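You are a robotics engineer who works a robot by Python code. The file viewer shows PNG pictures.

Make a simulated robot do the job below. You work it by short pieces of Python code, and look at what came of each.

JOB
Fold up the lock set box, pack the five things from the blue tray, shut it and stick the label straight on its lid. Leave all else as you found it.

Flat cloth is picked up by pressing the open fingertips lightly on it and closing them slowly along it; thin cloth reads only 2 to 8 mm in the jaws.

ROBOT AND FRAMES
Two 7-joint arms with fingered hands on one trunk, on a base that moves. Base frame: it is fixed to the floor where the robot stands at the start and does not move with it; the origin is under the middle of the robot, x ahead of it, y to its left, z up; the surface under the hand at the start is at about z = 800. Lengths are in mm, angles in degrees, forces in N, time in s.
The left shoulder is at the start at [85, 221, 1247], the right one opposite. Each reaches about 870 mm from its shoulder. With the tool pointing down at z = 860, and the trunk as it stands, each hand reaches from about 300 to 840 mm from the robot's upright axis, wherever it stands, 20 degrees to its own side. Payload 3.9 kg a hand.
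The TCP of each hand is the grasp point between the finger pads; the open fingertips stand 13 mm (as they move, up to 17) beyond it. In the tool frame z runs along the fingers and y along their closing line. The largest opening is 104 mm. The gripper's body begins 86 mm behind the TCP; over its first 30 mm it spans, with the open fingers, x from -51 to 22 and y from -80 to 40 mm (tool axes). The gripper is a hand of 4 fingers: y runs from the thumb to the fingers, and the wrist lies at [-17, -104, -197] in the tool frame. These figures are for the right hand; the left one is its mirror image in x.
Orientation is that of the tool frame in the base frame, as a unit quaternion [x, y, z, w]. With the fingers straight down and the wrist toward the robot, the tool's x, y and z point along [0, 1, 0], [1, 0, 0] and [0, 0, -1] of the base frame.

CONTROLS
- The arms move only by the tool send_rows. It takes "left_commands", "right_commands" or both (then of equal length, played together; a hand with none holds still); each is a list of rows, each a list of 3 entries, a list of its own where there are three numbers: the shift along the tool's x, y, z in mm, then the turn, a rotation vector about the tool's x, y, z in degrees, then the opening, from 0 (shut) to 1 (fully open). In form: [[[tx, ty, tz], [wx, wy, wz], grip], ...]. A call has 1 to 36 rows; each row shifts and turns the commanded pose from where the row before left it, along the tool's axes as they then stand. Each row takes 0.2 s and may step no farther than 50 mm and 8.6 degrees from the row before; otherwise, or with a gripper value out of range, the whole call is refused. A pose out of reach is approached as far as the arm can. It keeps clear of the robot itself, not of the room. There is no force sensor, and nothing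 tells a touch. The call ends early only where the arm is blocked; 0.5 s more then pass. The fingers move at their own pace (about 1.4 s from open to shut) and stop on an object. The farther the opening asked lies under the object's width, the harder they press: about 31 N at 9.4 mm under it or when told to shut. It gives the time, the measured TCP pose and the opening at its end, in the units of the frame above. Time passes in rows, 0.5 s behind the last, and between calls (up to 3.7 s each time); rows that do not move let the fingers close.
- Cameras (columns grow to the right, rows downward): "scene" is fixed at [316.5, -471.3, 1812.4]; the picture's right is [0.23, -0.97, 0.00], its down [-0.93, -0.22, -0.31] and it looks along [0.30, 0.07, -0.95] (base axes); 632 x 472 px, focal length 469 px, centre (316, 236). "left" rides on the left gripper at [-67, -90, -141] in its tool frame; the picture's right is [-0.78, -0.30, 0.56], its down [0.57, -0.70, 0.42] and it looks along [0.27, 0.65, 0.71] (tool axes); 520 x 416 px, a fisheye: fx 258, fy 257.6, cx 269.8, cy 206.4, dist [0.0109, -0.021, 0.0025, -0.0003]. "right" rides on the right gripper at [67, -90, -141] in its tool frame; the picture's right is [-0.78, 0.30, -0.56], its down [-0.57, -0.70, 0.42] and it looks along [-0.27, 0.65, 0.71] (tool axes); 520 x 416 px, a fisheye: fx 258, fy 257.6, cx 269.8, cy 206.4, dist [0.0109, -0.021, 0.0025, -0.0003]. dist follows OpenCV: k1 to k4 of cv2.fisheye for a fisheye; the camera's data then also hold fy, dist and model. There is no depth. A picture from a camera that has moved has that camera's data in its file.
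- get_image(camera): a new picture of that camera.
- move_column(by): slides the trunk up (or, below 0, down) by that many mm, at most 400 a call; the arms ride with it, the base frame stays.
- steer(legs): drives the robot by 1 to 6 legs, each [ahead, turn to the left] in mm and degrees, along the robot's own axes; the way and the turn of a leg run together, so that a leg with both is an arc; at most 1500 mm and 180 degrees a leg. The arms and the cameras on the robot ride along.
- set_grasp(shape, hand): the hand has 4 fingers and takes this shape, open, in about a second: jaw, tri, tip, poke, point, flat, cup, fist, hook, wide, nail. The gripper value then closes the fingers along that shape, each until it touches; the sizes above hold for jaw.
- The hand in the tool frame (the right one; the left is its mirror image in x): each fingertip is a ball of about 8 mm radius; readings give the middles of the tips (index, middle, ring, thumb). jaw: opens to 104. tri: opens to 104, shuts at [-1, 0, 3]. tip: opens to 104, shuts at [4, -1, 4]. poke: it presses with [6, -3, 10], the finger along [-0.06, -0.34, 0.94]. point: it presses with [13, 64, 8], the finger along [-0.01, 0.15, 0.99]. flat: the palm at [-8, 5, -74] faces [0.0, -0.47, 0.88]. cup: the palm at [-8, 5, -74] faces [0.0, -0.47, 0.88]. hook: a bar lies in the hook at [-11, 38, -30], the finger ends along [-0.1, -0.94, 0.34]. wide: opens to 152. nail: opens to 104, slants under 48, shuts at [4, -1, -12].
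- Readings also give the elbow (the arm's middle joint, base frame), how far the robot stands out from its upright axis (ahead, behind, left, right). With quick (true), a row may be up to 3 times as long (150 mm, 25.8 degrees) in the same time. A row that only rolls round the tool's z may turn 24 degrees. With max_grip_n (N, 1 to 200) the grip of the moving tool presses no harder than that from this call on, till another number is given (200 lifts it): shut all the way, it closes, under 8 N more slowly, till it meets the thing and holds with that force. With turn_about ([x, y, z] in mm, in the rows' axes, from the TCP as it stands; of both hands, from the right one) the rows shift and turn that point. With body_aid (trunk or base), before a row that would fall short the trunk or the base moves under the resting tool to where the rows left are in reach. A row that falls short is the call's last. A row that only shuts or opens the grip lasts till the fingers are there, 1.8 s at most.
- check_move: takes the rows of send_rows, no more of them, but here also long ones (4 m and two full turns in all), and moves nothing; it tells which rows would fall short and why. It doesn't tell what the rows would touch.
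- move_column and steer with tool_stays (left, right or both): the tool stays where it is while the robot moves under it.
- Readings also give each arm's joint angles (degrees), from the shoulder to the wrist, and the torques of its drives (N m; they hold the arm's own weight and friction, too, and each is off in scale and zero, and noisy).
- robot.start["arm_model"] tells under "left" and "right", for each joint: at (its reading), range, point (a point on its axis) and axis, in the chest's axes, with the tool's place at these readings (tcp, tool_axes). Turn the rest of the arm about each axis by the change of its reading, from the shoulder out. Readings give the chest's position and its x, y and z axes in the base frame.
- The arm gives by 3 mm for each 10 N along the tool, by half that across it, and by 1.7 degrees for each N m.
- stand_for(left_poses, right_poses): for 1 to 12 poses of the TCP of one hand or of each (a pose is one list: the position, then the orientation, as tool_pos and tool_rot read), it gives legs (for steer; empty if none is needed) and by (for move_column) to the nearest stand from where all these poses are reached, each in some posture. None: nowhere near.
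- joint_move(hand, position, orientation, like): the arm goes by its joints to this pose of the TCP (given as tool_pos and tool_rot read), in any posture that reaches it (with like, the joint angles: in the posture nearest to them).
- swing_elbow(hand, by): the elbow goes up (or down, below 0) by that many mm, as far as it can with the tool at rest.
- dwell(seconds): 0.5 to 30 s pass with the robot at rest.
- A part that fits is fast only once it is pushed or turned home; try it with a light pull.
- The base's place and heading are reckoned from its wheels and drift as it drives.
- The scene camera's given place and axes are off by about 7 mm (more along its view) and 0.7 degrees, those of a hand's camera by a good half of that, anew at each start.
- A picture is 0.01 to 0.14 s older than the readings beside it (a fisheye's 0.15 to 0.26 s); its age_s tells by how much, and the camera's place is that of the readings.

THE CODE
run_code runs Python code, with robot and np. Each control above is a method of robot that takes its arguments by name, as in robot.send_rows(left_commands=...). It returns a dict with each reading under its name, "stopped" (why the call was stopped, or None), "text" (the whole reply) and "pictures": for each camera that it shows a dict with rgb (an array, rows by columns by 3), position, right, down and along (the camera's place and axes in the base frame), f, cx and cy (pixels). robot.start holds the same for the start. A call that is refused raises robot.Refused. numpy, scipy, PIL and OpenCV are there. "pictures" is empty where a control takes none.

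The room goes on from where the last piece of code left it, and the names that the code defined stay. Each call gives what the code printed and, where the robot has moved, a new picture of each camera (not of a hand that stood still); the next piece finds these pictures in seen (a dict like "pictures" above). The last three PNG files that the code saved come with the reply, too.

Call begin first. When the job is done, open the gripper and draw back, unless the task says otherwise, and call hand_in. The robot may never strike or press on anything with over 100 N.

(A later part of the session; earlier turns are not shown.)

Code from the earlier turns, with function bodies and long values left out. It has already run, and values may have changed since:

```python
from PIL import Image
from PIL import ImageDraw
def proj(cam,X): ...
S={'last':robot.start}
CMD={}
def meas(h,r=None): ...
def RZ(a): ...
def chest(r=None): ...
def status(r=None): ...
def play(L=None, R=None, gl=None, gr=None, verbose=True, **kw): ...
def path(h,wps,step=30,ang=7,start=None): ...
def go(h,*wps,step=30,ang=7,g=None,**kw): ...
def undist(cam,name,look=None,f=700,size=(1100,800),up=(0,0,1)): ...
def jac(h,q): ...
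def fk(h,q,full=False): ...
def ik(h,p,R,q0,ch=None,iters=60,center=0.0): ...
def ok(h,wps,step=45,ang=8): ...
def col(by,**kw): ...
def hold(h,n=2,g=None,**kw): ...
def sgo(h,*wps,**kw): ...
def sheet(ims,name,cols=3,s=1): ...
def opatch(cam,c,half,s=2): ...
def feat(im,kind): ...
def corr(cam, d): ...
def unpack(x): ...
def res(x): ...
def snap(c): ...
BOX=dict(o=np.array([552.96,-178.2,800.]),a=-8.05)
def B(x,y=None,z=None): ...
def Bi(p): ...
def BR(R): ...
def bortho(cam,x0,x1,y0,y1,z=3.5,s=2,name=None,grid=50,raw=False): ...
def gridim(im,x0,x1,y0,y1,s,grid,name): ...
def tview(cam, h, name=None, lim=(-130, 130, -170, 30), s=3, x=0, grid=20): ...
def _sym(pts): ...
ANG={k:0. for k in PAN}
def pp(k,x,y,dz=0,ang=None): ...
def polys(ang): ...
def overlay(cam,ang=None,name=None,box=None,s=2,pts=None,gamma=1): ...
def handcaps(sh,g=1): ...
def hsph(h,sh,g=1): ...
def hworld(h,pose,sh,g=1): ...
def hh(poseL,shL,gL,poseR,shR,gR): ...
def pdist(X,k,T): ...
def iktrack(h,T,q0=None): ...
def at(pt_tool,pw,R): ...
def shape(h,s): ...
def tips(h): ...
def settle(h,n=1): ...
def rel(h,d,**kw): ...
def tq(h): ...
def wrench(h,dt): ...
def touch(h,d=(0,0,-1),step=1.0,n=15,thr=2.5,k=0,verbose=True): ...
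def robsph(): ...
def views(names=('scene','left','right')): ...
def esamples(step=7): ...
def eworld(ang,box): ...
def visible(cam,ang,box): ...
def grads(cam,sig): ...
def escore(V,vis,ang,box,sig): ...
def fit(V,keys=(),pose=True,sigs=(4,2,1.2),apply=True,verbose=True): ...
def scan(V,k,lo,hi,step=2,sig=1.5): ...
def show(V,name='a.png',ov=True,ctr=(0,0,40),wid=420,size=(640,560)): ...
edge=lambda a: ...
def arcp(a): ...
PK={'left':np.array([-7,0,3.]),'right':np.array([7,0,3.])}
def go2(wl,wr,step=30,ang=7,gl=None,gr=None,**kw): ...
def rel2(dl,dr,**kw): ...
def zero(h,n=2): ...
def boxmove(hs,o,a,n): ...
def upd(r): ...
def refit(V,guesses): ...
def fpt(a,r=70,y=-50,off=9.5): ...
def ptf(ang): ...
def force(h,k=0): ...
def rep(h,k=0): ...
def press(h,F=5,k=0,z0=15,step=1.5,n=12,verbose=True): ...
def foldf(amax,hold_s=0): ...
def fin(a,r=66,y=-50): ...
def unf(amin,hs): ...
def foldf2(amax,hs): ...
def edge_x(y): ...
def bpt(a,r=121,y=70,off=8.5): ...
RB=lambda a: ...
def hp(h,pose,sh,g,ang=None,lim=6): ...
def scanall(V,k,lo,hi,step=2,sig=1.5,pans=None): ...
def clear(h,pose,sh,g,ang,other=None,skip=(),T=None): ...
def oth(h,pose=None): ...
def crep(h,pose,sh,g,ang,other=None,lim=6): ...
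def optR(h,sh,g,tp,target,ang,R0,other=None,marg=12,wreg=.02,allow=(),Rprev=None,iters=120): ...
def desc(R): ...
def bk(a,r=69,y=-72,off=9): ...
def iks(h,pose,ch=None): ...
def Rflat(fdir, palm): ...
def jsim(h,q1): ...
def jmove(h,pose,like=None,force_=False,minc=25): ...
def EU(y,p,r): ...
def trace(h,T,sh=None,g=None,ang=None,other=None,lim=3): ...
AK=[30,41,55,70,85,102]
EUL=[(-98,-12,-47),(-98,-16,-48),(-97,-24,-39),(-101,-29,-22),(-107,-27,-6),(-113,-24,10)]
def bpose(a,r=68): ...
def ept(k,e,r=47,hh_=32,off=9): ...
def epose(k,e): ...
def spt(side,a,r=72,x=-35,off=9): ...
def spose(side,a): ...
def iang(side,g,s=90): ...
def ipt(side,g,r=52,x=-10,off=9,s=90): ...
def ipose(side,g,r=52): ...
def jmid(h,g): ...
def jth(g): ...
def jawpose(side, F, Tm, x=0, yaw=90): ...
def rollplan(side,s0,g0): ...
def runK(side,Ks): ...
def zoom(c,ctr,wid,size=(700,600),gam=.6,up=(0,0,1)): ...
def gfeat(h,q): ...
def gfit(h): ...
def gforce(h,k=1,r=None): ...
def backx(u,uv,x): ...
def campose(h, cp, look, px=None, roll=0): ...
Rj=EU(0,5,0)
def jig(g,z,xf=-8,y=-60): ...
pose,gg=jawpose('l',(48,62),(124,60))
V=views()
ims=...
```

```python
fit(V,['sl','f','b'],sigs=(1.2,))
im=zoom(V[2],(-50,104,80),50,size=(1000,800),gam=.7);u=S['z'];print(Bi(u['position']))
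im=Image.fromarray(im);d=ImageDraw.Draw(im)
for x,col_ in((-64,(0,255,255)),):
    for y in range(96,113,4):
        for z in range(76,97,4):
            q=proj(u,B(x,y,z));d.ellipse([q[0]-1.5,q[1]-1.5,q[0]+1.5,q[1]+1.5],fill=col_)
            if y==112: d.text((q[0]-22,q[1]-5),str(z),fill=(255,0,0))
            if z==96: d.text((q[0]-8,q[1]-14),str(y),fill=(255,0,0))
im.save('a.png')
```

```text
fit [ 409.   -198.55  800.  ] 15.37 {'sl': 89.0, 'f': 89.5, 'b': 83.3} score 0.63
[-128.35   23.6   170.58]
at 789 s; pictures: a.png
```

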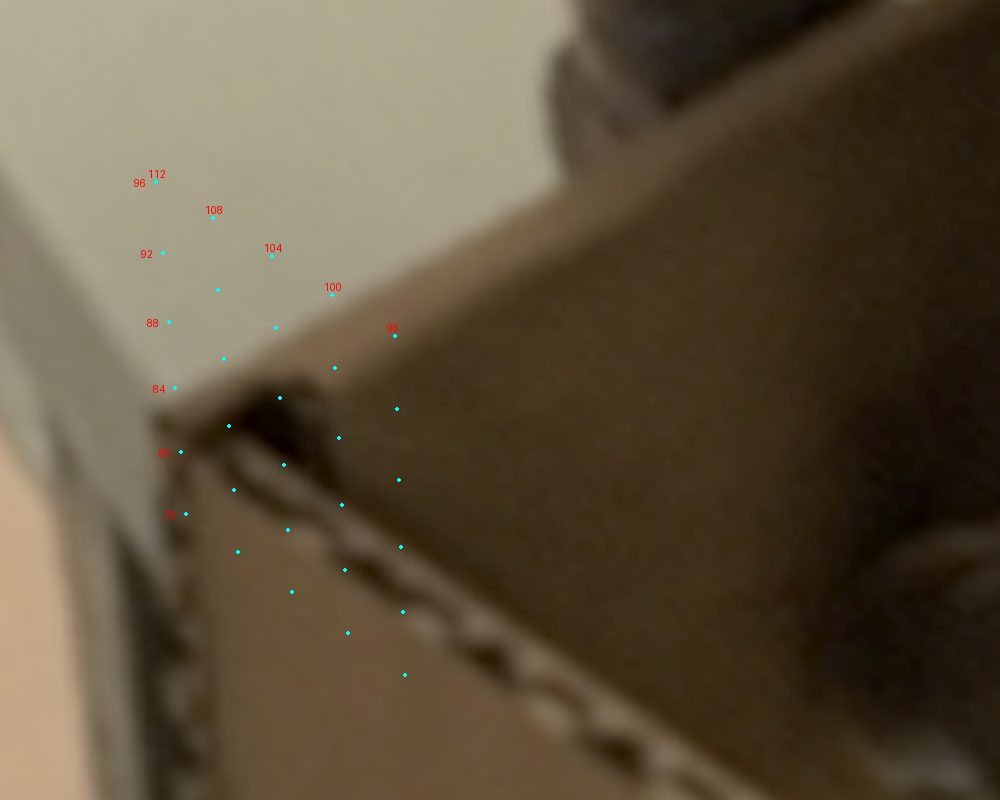

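```python
rel('left',[0,0,5.5],step=3,verbose=False);print(gforce('left'))
rel('right',[0,0,6],step=3,verbose=False)
p=CMD['right'][0]+Rj.apply(jmid('right',.65)-jmid('right',.9));go('right',p,step=4,g=.9,verbose=False);rel('right',[0,0,115],step=15,verbose=False)
go('right',at(jmid('right',.9),B(-60,-130,150),EU(5,-10,0)),step=20,verbose=False)
V=views();fit(V,['f','b'],sigs=(2,1.2))
tg=np.array([405,-163,800.]);T1=boxmove(['left'],[408,-168,800],BOX['a'],5)['left']
play(L=T1,verbose=False);BOX['o']=np.array([408,-168,800.])
T=boxmove(['left'],tg,-12,14)['left'];print(iktrack('left',T));play(L=T,verbose=False);BOX.update(o=tg,a=-12)
V=views();fit(V,['f','b'],sigs=(5,2.5,1.2));show(V,'a.png',ctr=(0,-20,40),size=(520,460),wid=450);print(tips('left'),gforce('left'))
```

```text
[0.26 4.59 0.55]
fit [ 409.05 -199.3   800.  ] 15.39 {'f': 90.4, 'b': 83.3} score 0.61
(np.float64(0.0), 31, [39, 55, -88, 106, 68, -36, -43], array([ 293.,  239., 1277.]))
fit [ 419.73 -165.21  800.  ] -3.8 {'f': 88.4, 'b': 83.0} score 0.61
[[-21.06  97.97  45.9 ]
 [ -2.11  96.37  47.72]
 [ 16.84  94.82  50.36]
 [ -9.81 116.8   51.18]] [-0.18  0.31 -5.21]
at 800 s; pictures: scene, right, left, a.png
```

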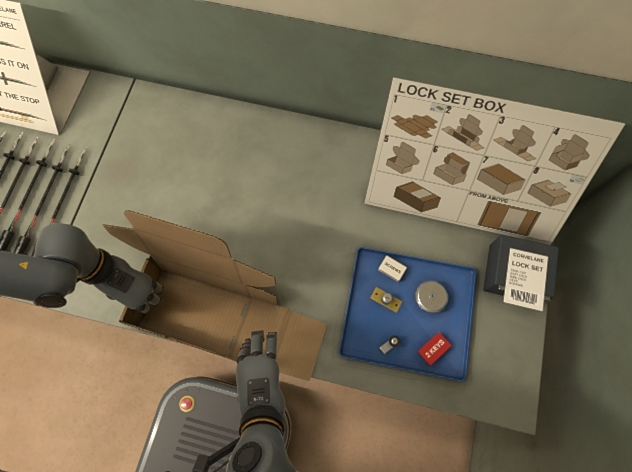

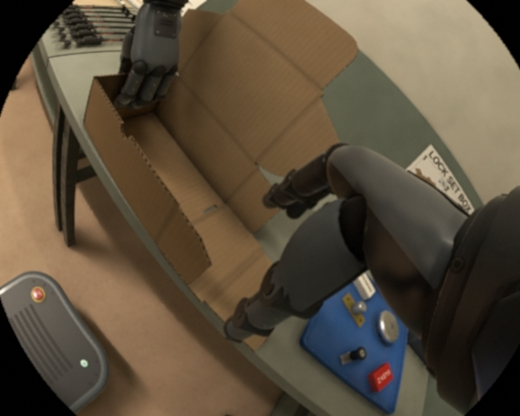

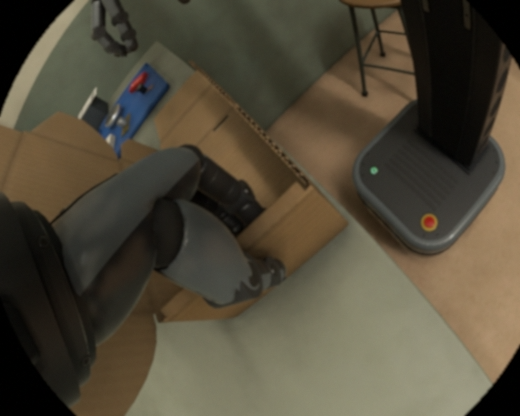

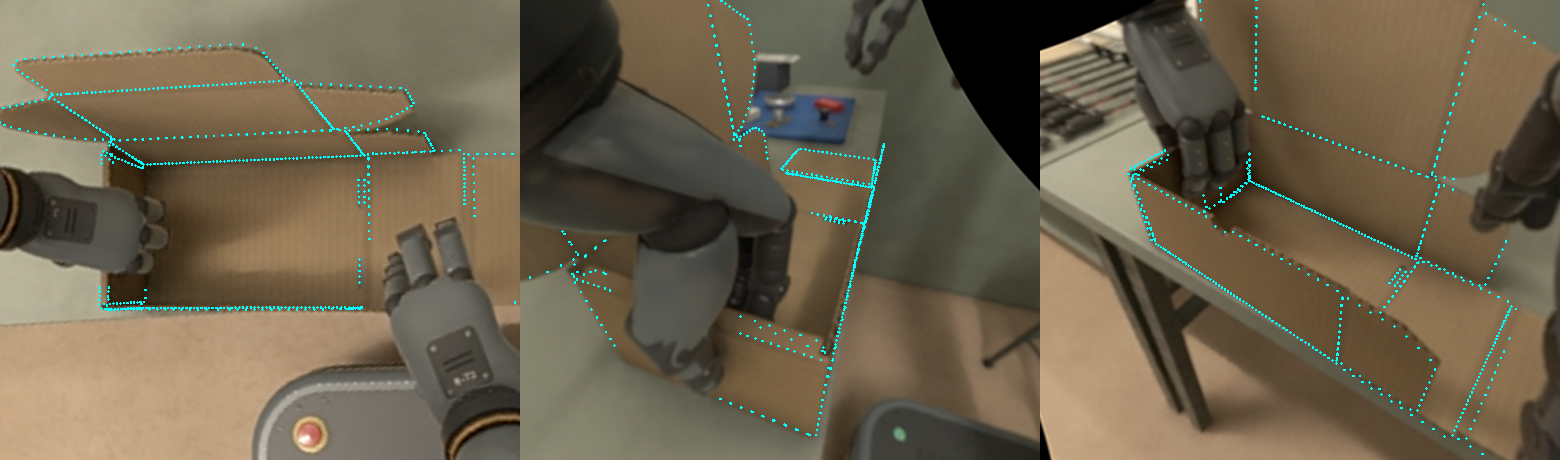

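```python
ANG.update(sl=89,pl=63,il=117)
shape('right','poke');print(S['last']['right_fingertips'])
lp=meas('left');print(desc(lp[1]),Bi(lp[0]))
Xo,ro,_=hworld('left',lp,'jaw',0.12)
for e in ((10,-45,0),(25,-40,0),(25,-35,10),(40,-35,15),(20,-35,0)):
    t=at(PK['right'],B(-53,101.5,99),EU(*e));print(e,crep('right',t,'poke',1,ANG,(Xo,ro),lim=15),iks('right',t)[:1])
```

```text
[[6.5, 0.6, 3.4], [-11.2, -2.8, -40.1], [-30.1, -6.3, -48.2], [18.1, 3.0, -34.3]]
[-98.  10.   0.] [-12.1  106.55  50.3 ]
(10, -45, 0) ['index-f:13', 'index-efl:8', 'index-sl:7', 'index-pl:1', 'index-il:1', 'middle-other:13'] [(29, [-2, 6, -80, 64, -94, -70, 122], [103.0, -406.0, 1122.0])]
(25, -40, 0) ['index-f:13', 'index-efl:8', 'index-sl:7', 'index-pl:1', 'index-il:1', 'middle-other:5', 'ring-other:5'] [(40, [0, 17, -78, 77, -92, -52, 118], [113.0, -460.0, 1128.0])]
(25, -35, 10) ['index-f:13', 'index-efl:9', 'index-sl:7', 'index-pl:1', 'index-il:1', 'middle-other:-4', 'ring-other:-4'] [(45, [2, 22, -77, 82, -88, -42, 123], [124.0, -486.0, 1135.0])]
(40, -35, 15) ['index-f:13', 'thumb-f:15', 'index-efl:9', 'index-sl:8', 'index-pl:1', 'index-il:1', 'index-other:13', 'middle-other:-11', 'ring-other:-12'] [(40, [9, 31, -71, 104, 120, 21, -84], [160.0, -529.0, 1156.0])]
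(20, -35, 0) ['index-f:13', 'index-efl:9', 'index-sl:7', 'index-pl:1', 'index-il:1', 'middle-other:3', 'ring-other:5'] [(38, [-2, 15, -78, 78, -84, -55, 110], [104.0, -447.0, 1126.0])]
at 802 s; pictures: scene, right
```

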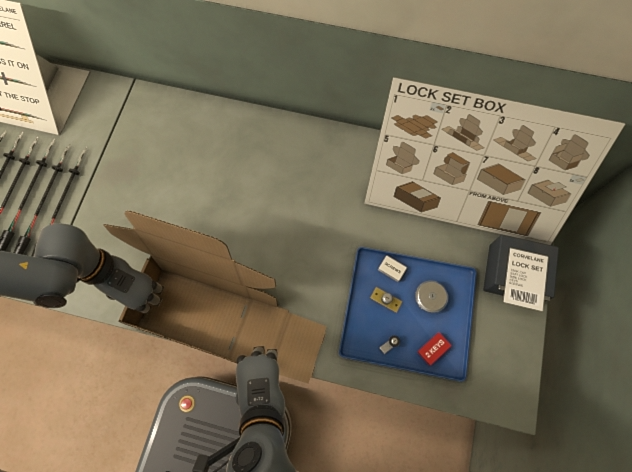

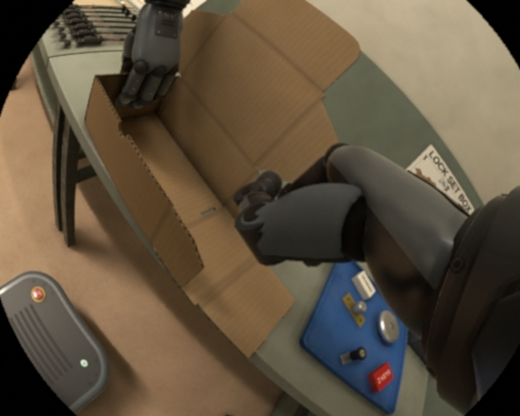

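```python
Rr=EU(14,-43,-3)
w=[at(PK['right'],B(-90,0,140),EU(14,-35,0)),at(PK['right'],B(-85,101.5,112),Rr),at(PK['right'],B(-54,101.5,104),Rr)]
print(trace('right',path('right',w,step=15),other=(Xo,ro)),iktrack('right',path('right',w)))
if sgo('right',*w,step=15,ang=5):
    hold('right',2,verbose=False);print(tips('right')[0],S['last']['right_fingertips'][0])
    V=views();fit(V,['f','sl'],sigs=(1.5,));print(tips('right')[0])
    sheet([zoom(V[1],(-50,104,90),80,size=(600,500)),zoom(V[2],(-50,104,90),80,size=(600,500))],'a.png',2)
```

```text
{'middle-other': (14, 23), 'ring-other': (18, 23)} (np.float64(0.0), 20, [0, 9, -83, 69, -88, -70, 116], array([ 113., -418., 1123.]))
left p [414.6 -58.  850.2] err [-0.84 -0.94  0.31] aerr [-0.26 -0.29  0.23] gap 9.8 q [50, 54, -102, 106, 69, -27, -36]
right p [371.7 -68.8 905.4] err [ 0.18 -1.31 -1.06] aerr [ 0.4  -0.05 -0.06] gap 0.0 q [9, 10, -93, 69, -76, -78, 118]
t 807.2 stopped None
[-53.14  99.87 103.12] [6.5, 0.6, 3.4]
fit [ 415.41 -164.28  800.  ] -6.2 {'f': 89.0, 'sl': 89.2} score 0.66
[-52.89  97.09 103.12]
at 808 s; pictures: scene, right, a.png
```

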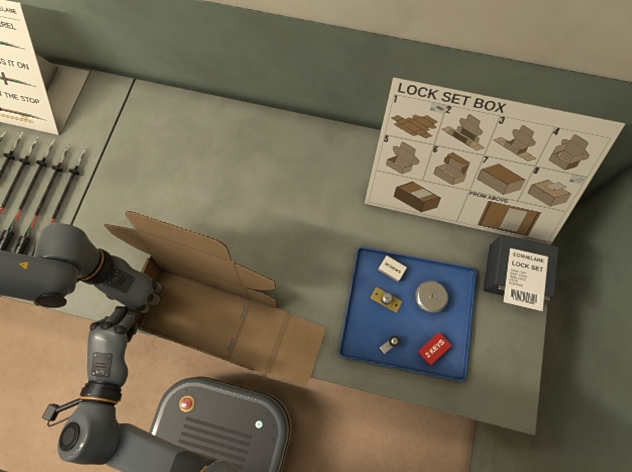

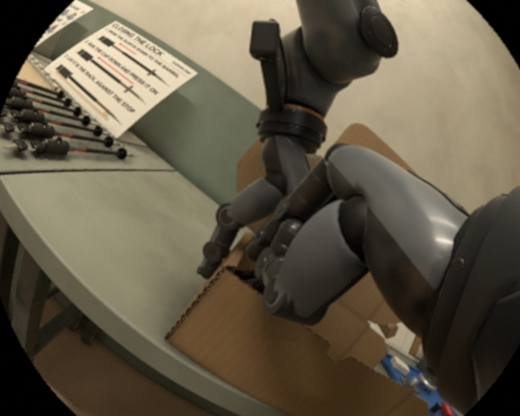

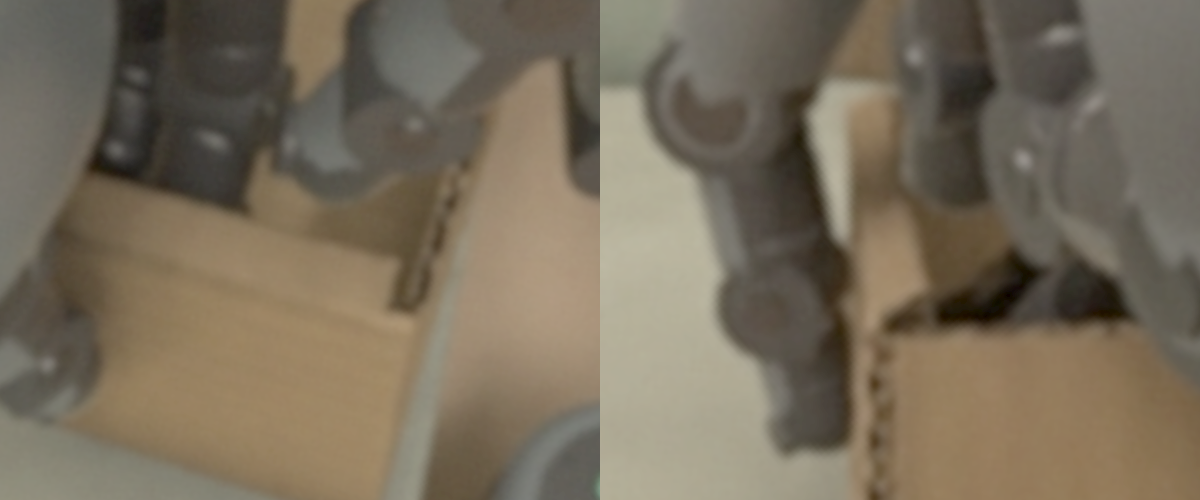

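```python
rel('right',[0,5.5,0],verbose=False);ims=[]
for i,dz in enumerate((-5,-3,-3,-3,-3,-3)):
    rel('right',[0,0,dz],step=2,verbose=False);F=gforce('right',0);print(tips('right')[0],S['last']['right_fingertips'][0],F,gforce('left'))
    ims.append(zoom(snap('right'),(-55,104,88),50,size=(400,360)))
    if F[2]>22 or tips('right')[0][1]<96: break
sheet(ims,'a.png',3)
```

```text
[-51.38 102.88  99.02] [6.5, 0.6, 3.4] [1.72 1.91 0.41] [ 0.05 -0.49 -7.04]
[-52.72 104.15  97.32] [6.5, 0.6, 3.4] [2.25 1.65 0.24] [-0.34 -0.19 -6.27]
[-50.84 102.57  94.21] [6.7, 1.4, 3.9] [1.32 1.55 3.3 ] [ 0.98 -0.75 -8.97]
[-52.66 105.15  93.18] [7.1, 1.1, 3.7] [ 0.69 -1.35 11.22] [ 1.28  0.11 -8.45]
[-51.16 105.59  93.88] [7.4, 1.5, 4.1] [ 0.55  0.07 15.65] [ 1.27  0.92 -6.51]
[-51.33 106.63  90.68] [7.4, 2.6, 4.2] [ 0.21  0.1  16.81] [ 2.11 -0.07 -7.42]
at 813 s; pictures: scene, right, a.png
```

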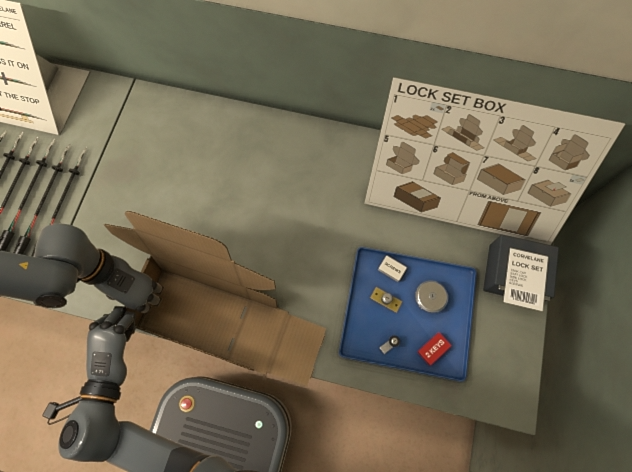

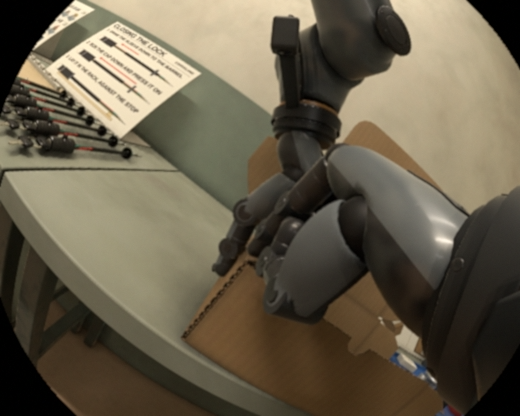

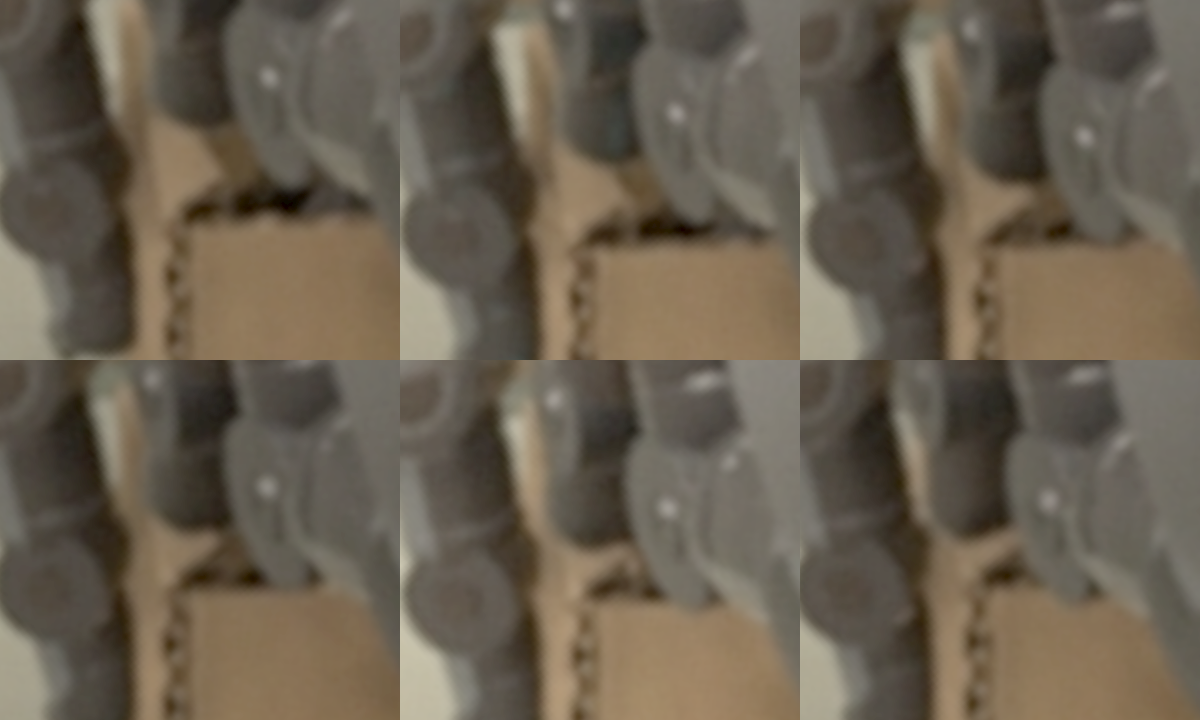

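```python
rel('right',[0,0,18],step=4,verbose=False)
rel('left',[0,0,-2.5],verbose=False);hold('left',3,g=0.0,verbose=False,max_grip_n=5);print(gforce('left'),S['last']['left_finger_gap'])
rel('right',[0,-3.5,0],verbose=False)
V=views();fit(V,['f','sl'],sigs=(1.5,));ims=[zoom(V[2],(-55,104,88),50,size=(400,360))];print(tips('right')[0],tips('left')[[1,3]])
for i,dz in enumerate((-7,-3,-3,-3,-3)):
    rel('right',[0,0,dz],step=2,verbose=False,max_grip_n=5);F=gforce('right',0);print(tips('right')[0],S['last']['right_fingertips'][0],F,gforce('left'),S['last']['left_finger_gap'])
    ims.append(zoom(snap('right'),(-55,104,88),50,size=(400,360)))
    if F[2]>24 or tips('right')[0][1]<95: break
sheet(ims,'a.png',3)
```

```text
[-1.65  0.87  1.13] 9.2
fit [ 415.04 -163.53  800.  ] -6.04 {'f': 92.2, 'sl': 88.6} score 0.65
[-51.22  98.75 101.96] [[ -1.32  94.58  43.55]
 [ -9.38 117.13  48.46]]
[-51.67 100.11  96.26] [6.8, 0.4, 2.6] [2.69 2.44 0.4 ] [-1.16  0.44 -1.99] 8.2
[-51.37  98.23  93.26] [6.8, 0.4, 2.6] [3.33 1.73 2.06] [-1.17  0.74 -1.67] 8.2
[-52.02  99.58  91.68] [6.7, 0.3, 2.8] [ 1.98 -1.4   7.8 ] [-0.26  1.5  -2.59] 8.2
[-52.43  99.79  91.62] [6.7, 0.7, 4.0] [ 1.31 -2.21 12.28] [ 0.27  2.53 -3.21] 8.2
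[-50.36 101.39  89.99] [6.6, 2.4, 5.0] [ 1.39 -3.59 17.  ] [ 0.37  3.2  -4.48] 9.2
at 821 s; pictures: scene, right, a.png
```

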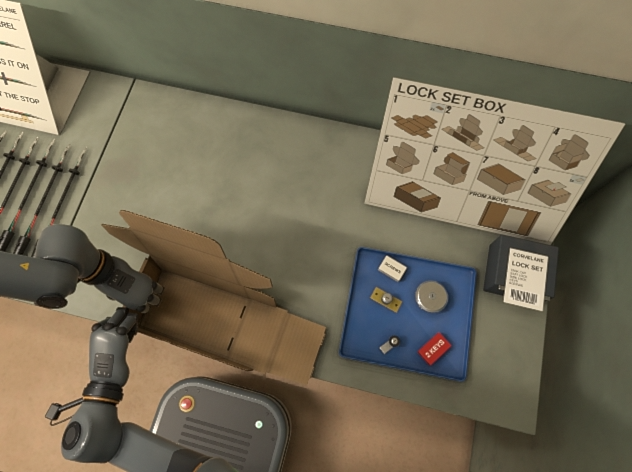

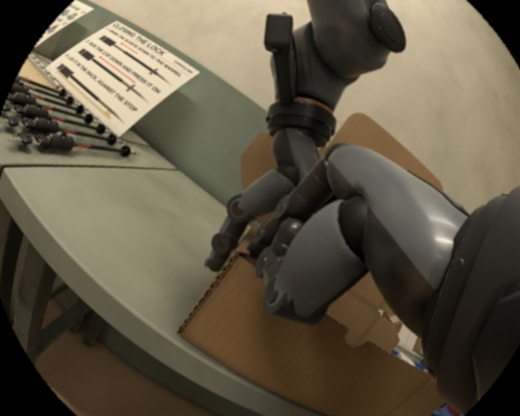

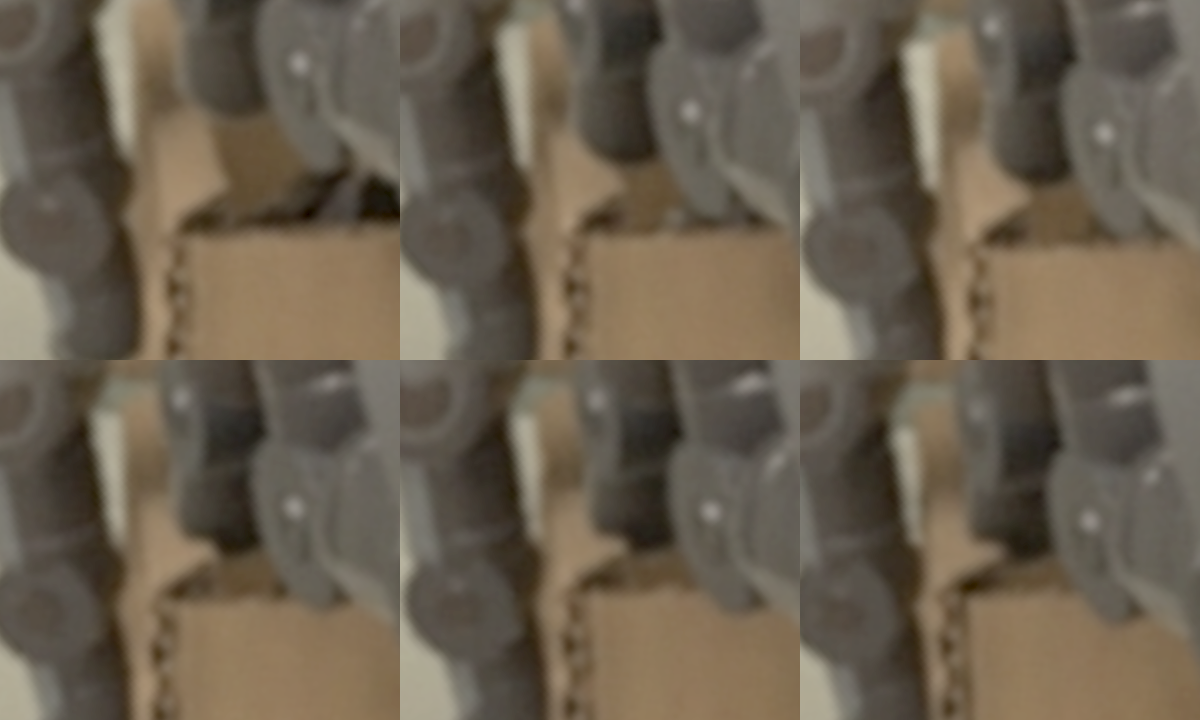

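```python
rel('right',[0,0,16],step=3,verbose=False);rel('right',[-25,0,14],step=8,verbose=False)
c1=snap('right')
hold('left',4,g=.55,verbose=False,max_grip_n=15);rel('left',[0,0,95],step=12,verbose=False)
V=views();ANG.update(sl=85,pl=50,il=85);fit(V,['f','sl','il','b'],sigs=(3,1.5))
sheet([zoom(c1,(-60,100,80),60,size=(600,500)),zoom(V[2],(-60,100,80),60,size=(600,500))],'a.png',2);u=S['z'];print(Bi(u['position']))
```

```text
fit [ 411.85 -163.15  800.  ] -6.57 {'f': 84.7, 'sl': 89.3, 'il': 100.4, 'b': 82.2} score 0.63
[-250.89  113.83  159.83]
at 829 s; pictures: scene, right, left, a.png
```

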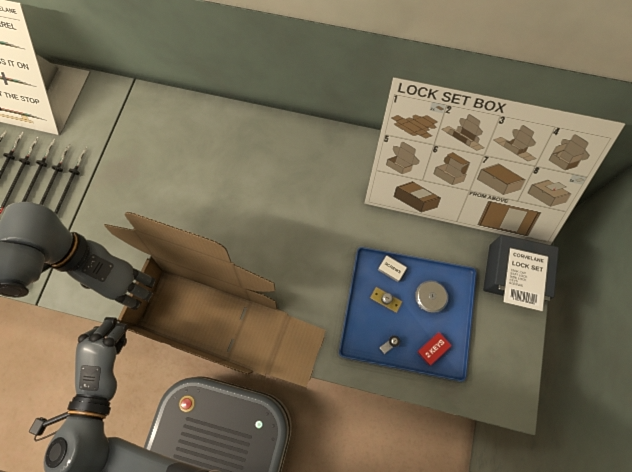

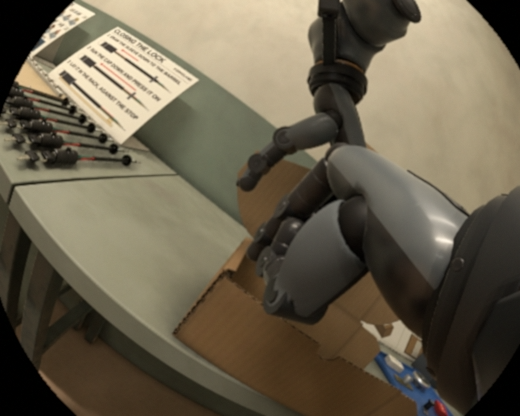

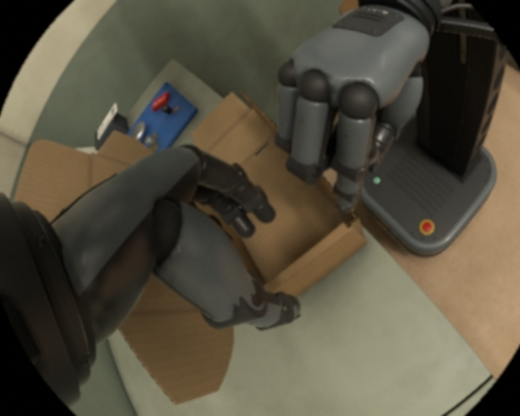

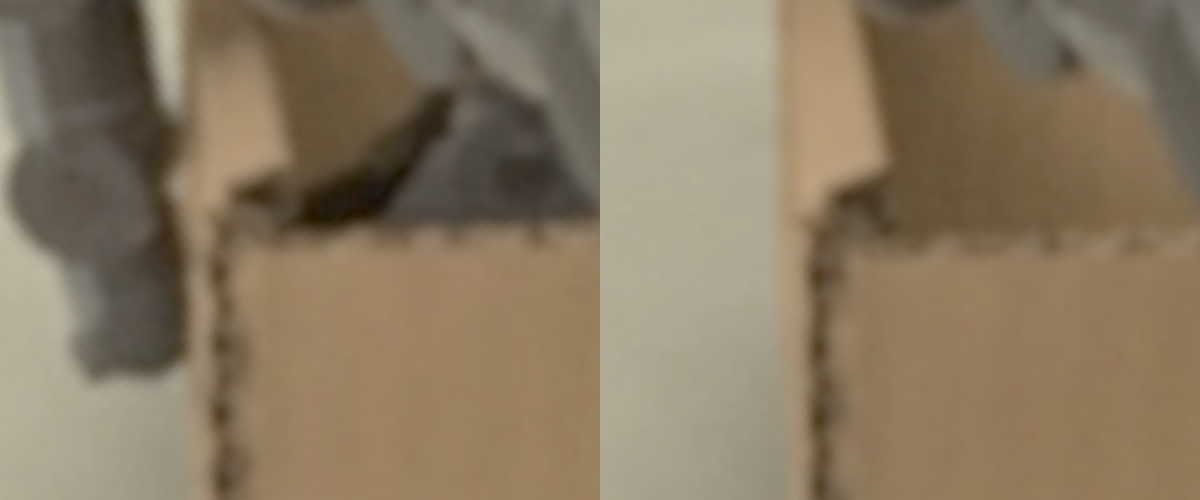

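```python
import inspect
names=['snap','views','zoom','sheet','show','fit','scan','scanall','refit','EU','at','pp','fpt','bk','bpose','ept','epose','spt','spose','iang','ipt','ipose','jawpose','rollplan','runK','jig','go','sgo','go2','rel','hold','play','path','ok','shape','col','press','gforce','status','jmove','hp','hh','crep','trace','optR','oth','tips','jmid','jth','boxmove','rep','zero','force']
V=views()
show(V,'a.png',ov=False)
status()
```

```text
left p [415.9 -56.8 940.9] err [ 0.46  0.26 -1.49] aerr [-0.16 -0.41  0.22] gap 56.7 q [56, 66, -99, 122, 71, -34, -32]
right p [347.1 -62.6 916.8] err [0.23 0.27 1.34] aerr [ 0.33 -0.13 -0.09] gap 0.0 q [7, 9, -95, 71, -77, -80, 116]
t 828.7 stopped None
at 829 s; pictures: a.png
```

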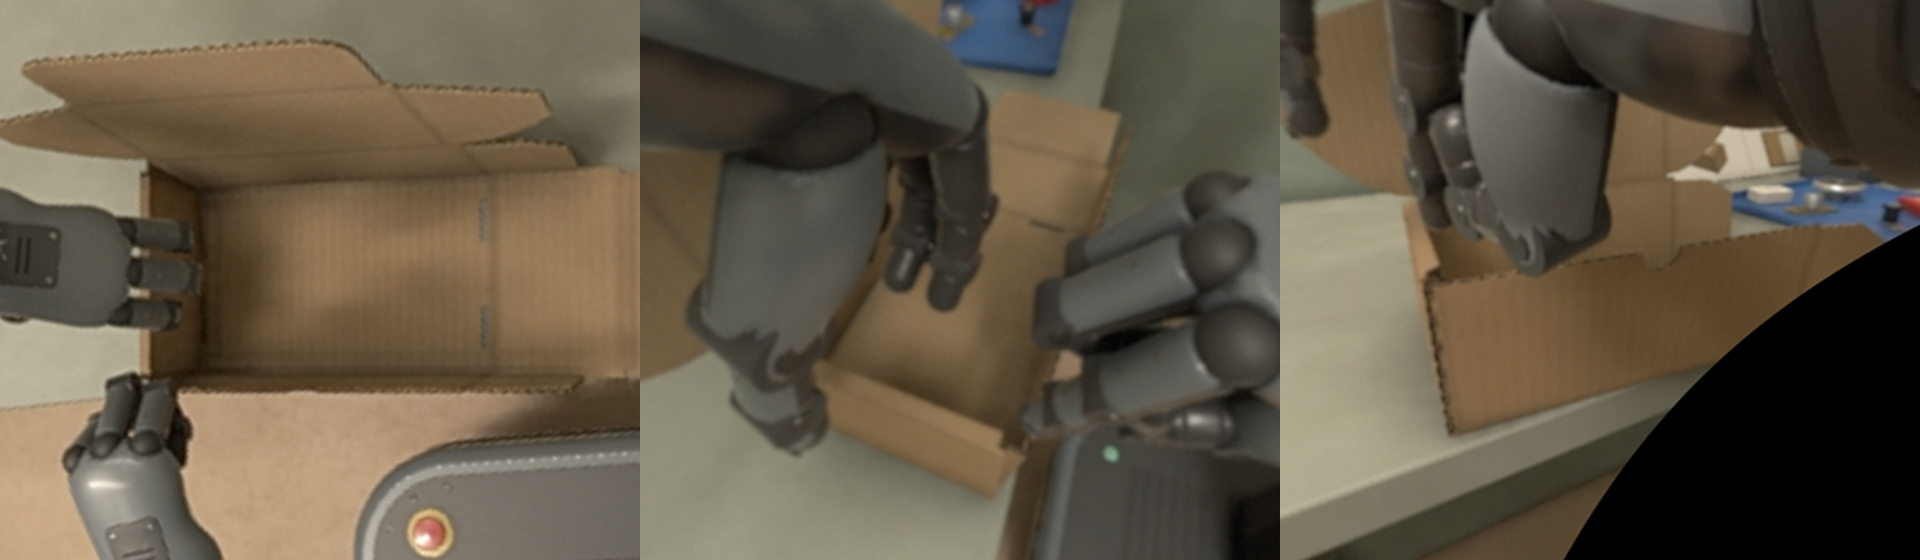

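```python
print(desc(Rj), AK, EUL)
for g in (.95,.8,.7,.65,.6):
    print(g, hp('right',jig(g,9),'jaw',g,dict(ANG,f=90),lim=8))
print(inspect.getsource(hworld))
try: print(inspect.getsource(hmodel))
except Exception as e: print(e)
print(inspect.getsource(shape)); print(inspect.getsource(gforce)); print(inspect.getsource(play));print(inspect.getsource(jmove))
sheet([zoom(V['scene'],(0,90,60),200,(640,560)),zoom(V['left'],(-30,100,60),200,(640,560)),zoom(V['right'],(-30,100,60),200,(640,560))],'a.png')
```

```text
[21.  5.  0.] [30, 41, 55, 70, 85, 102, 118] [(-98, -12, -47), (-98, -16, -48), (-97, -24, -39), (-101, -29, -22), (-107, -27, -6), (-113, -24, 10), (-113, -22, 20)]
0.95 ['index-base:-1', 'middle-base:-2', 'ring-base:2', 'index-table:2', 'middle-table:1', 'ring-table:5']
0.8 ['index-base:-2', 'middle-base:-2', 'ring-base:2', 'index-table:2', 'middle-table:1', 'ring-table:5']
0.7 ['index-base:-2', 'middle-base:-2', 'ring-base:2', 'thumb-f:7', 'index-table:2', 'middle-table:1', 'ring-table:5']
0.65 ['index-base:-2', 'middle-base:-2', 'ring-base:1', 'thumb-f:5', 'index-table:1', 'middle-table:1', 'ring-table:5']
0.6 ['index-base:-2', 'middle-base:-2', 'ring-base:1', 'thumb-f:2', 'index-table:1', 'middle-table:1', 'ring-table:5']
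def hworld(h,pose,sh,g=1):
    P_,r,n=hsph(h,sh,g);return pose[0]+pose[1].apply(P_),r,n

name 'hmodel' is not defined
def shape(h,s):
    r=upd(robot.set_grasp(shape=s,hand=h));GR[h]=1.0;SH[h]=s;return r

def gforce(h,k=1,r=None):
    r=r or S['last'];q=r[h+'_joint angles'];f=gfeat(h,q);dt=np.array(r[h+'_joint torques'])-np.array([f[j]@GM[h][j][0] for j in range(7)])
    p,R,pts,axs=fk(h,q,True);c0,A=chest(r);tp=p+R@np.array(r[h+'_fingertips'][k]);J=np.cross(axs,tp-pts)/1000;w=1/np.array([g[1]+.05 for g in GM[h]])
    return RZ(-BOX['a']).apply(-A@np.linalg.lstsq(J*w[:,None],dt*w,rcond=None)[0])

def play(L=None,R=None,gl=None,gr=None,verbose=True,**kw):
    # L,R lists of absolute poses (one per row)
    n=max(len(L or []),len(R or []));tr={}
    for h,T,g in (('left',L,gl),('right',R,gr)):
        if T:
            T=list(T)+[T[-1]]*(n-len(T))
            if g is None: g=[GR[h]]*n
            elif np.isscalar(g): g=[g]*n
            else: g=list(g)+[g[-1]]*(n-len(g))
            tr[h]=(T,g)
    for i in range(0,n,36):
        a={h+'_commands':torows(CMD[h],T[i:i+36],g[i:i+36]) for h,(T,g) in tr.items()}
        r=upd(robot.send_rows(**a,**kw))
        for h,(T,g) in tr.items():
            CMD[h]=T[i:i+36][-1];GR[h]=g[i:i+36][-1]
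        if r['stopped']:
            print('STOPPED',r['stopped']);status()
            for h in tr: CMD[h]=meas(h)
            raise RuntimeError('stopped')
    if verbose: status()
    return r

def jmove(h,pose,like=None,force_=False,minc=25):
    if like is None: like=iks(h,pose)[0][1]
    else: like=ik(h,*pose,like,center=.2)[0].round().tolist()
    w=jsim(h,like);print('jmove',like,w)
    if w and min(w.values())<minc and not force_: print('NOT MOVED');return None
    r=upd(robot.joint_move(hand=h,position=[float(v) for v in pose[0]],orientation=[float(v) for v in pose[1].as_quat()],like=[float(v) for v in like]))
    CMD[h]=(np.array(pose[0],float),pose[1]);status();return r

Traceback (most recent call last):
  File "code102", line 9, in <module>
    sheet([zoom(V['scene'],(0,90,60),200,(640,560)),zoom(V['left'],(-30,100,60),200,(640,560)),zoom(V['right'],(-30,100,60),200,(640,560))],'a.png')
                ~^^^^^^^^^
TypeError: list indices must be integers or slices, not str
at 829 s; pictures: none, as the robot has not moved
```

```python
sheet([zoom(V[0],(0,90,60),200,(640,560)),zoom(V[1],(-30,100,60),200,(640,560)),zoom(V[2],(-30,100,60),200,(640,560))],'a.png')
```

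```text
at 829 s; pictures: a.png
```

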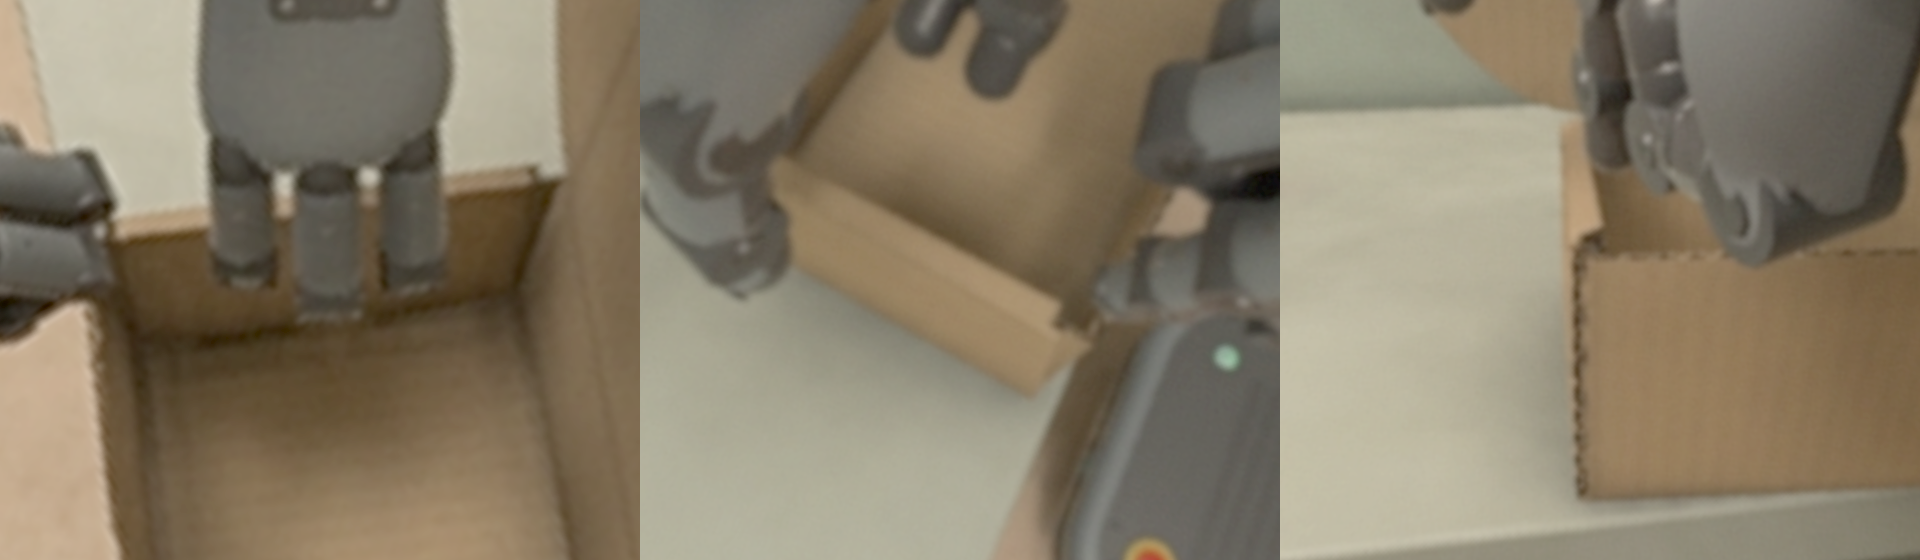

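```python
print(desc(CMD['left'][1]),Bi(CMD['left'][0]))
p,R=CMD['left']
sgo('left',(B(Bi(p)+[-5,90,20]),R))
p,R=CMD['right']
w1=(B(Bi(p)+[0,-60,20]),R); w2=jig(.95,120)
print(ok('right',[w1,w2]))
print(trace('right',path('right',[w1,w2])))
```

```text
[-95.  10.   0.] [ -8.58 105.81 142.39]
left p [420.4  35.7 960.7] err [-0.37  2.77 -1.69] aerr [-0.28 -0.51  0.21] gap 56.7 q [60, 80, -100, 124, 90, -33, -54]
right p [347.2 -62.2 916.7] err [0.33 0.67 1.24] aerr [ 0.33 -0.13 -0.09] gap 0.0 q [8, 9, -96, 72, -76, -81, 116]
t 830.0 stopped None
every row is in reach
right fingertips at the last pose, as now bent (base frame): [[338.0, -219.0, 925.0], [343.0, -236.0, 973.0], [346.0, -255.0, 982.0], [339.0, -219.0, 968.0]]
{}
at 830 s; pictures: scene, left
```

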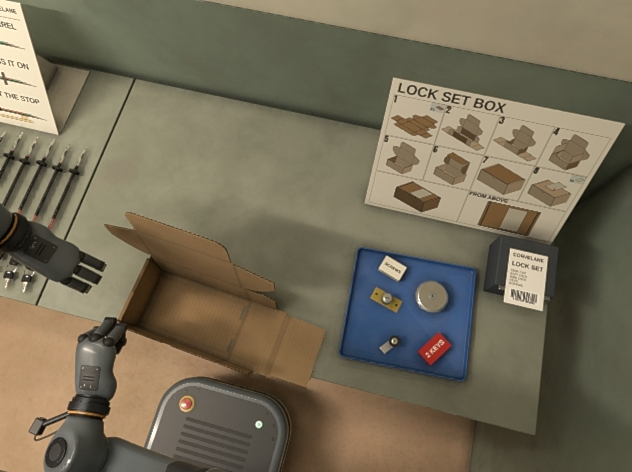

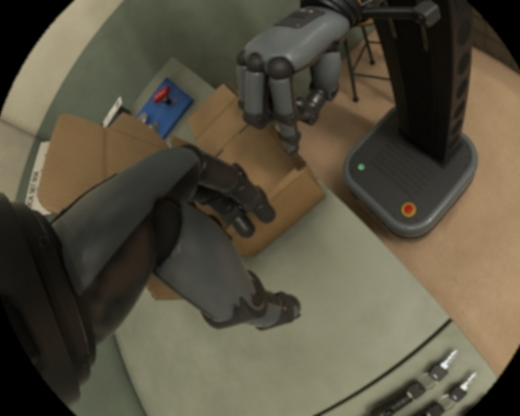

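```python
go('right',w1,w2)
shape('right','jaw')
V=views()
fit(V,keys=('f','b','sl','il'))
show(V,'a.png',ov=True)
print(ANG,BOX)
```

```text
left p [421.2  32.8 961.5] err [ 0.43 -0.13 -0.89] aerr [-0.04 -0.42  0.22] gap 56.7 q [60, 80, -100, 124, 90, -33, -54]
right p [ 338.5 -224.9  928.3] err [-0.34  0.87 -0.73] aerr [ 0.08 -0.    0.15] gap 0.0 q [12, 46, -83, 124, -16, -70, 78]
t 832.4 stopped None
fit [ 412.55 -164.4   800.  ] -6.19 {'f': 84.0, 'b': 82.4, 'sl': 88.3, 'il': 124.5} score 0.62
{'base': 0.0, 'f': np.float64(83.97500000000001), 'b': np.float64(82.4125), 'lid': 0, 'tuck': 0, 'efl': np.float64(94.95), 'ebl': np.float64(104.75), 'wl': 0.0, 'sl': np.float64(88.3125), 'pl': 50, 'il': np.float64(124.525), 'efr': 0, 'ebr': 0.0, 'wr': 0.0, 'sr': 0, 'pr': 0.0, 'ir': 0.0, 'pitch': 0, 'roll': 0, 'dz': 0.0} {'o': array([ 412.55, -164.4 ,  800.  ]), 'a': np.float64(-6.1899999999999995)}
at 833 s; pictures: scene, right, a.png
```

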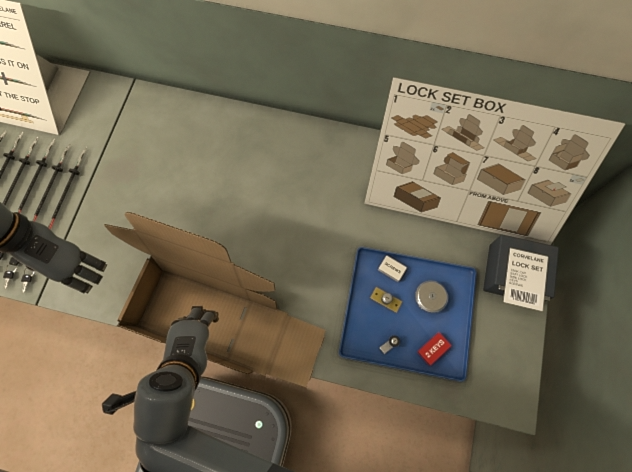

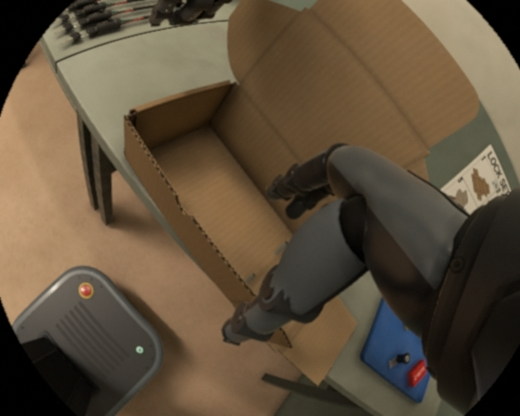

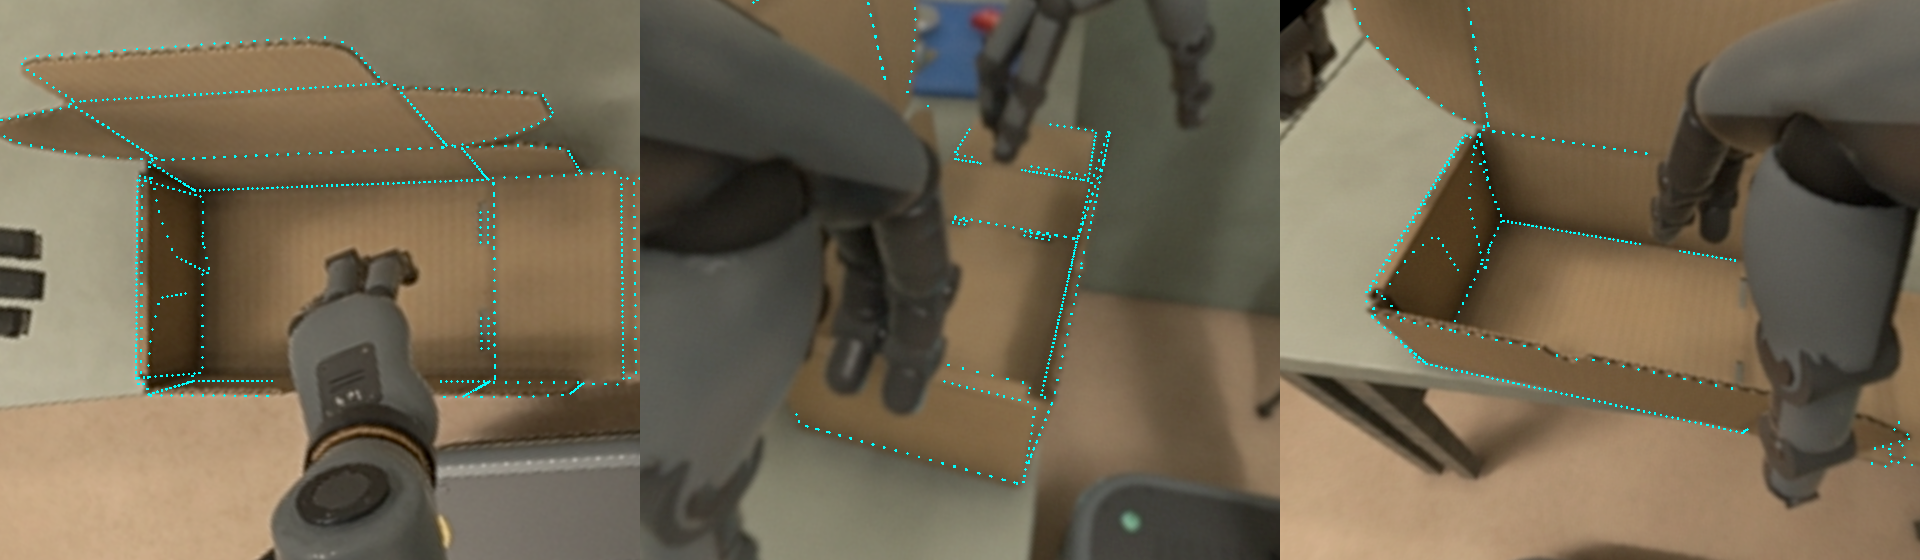

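```python
a=zoom(V[2],(0,95,40),200,(900,760),gam=.5); b=zoom(V[0],(0,95,40),200,(900,760),gam=.5)
sheet([a,b],'a.png',cols=2)
```

```text
at 833 s; pictures: a.png
```

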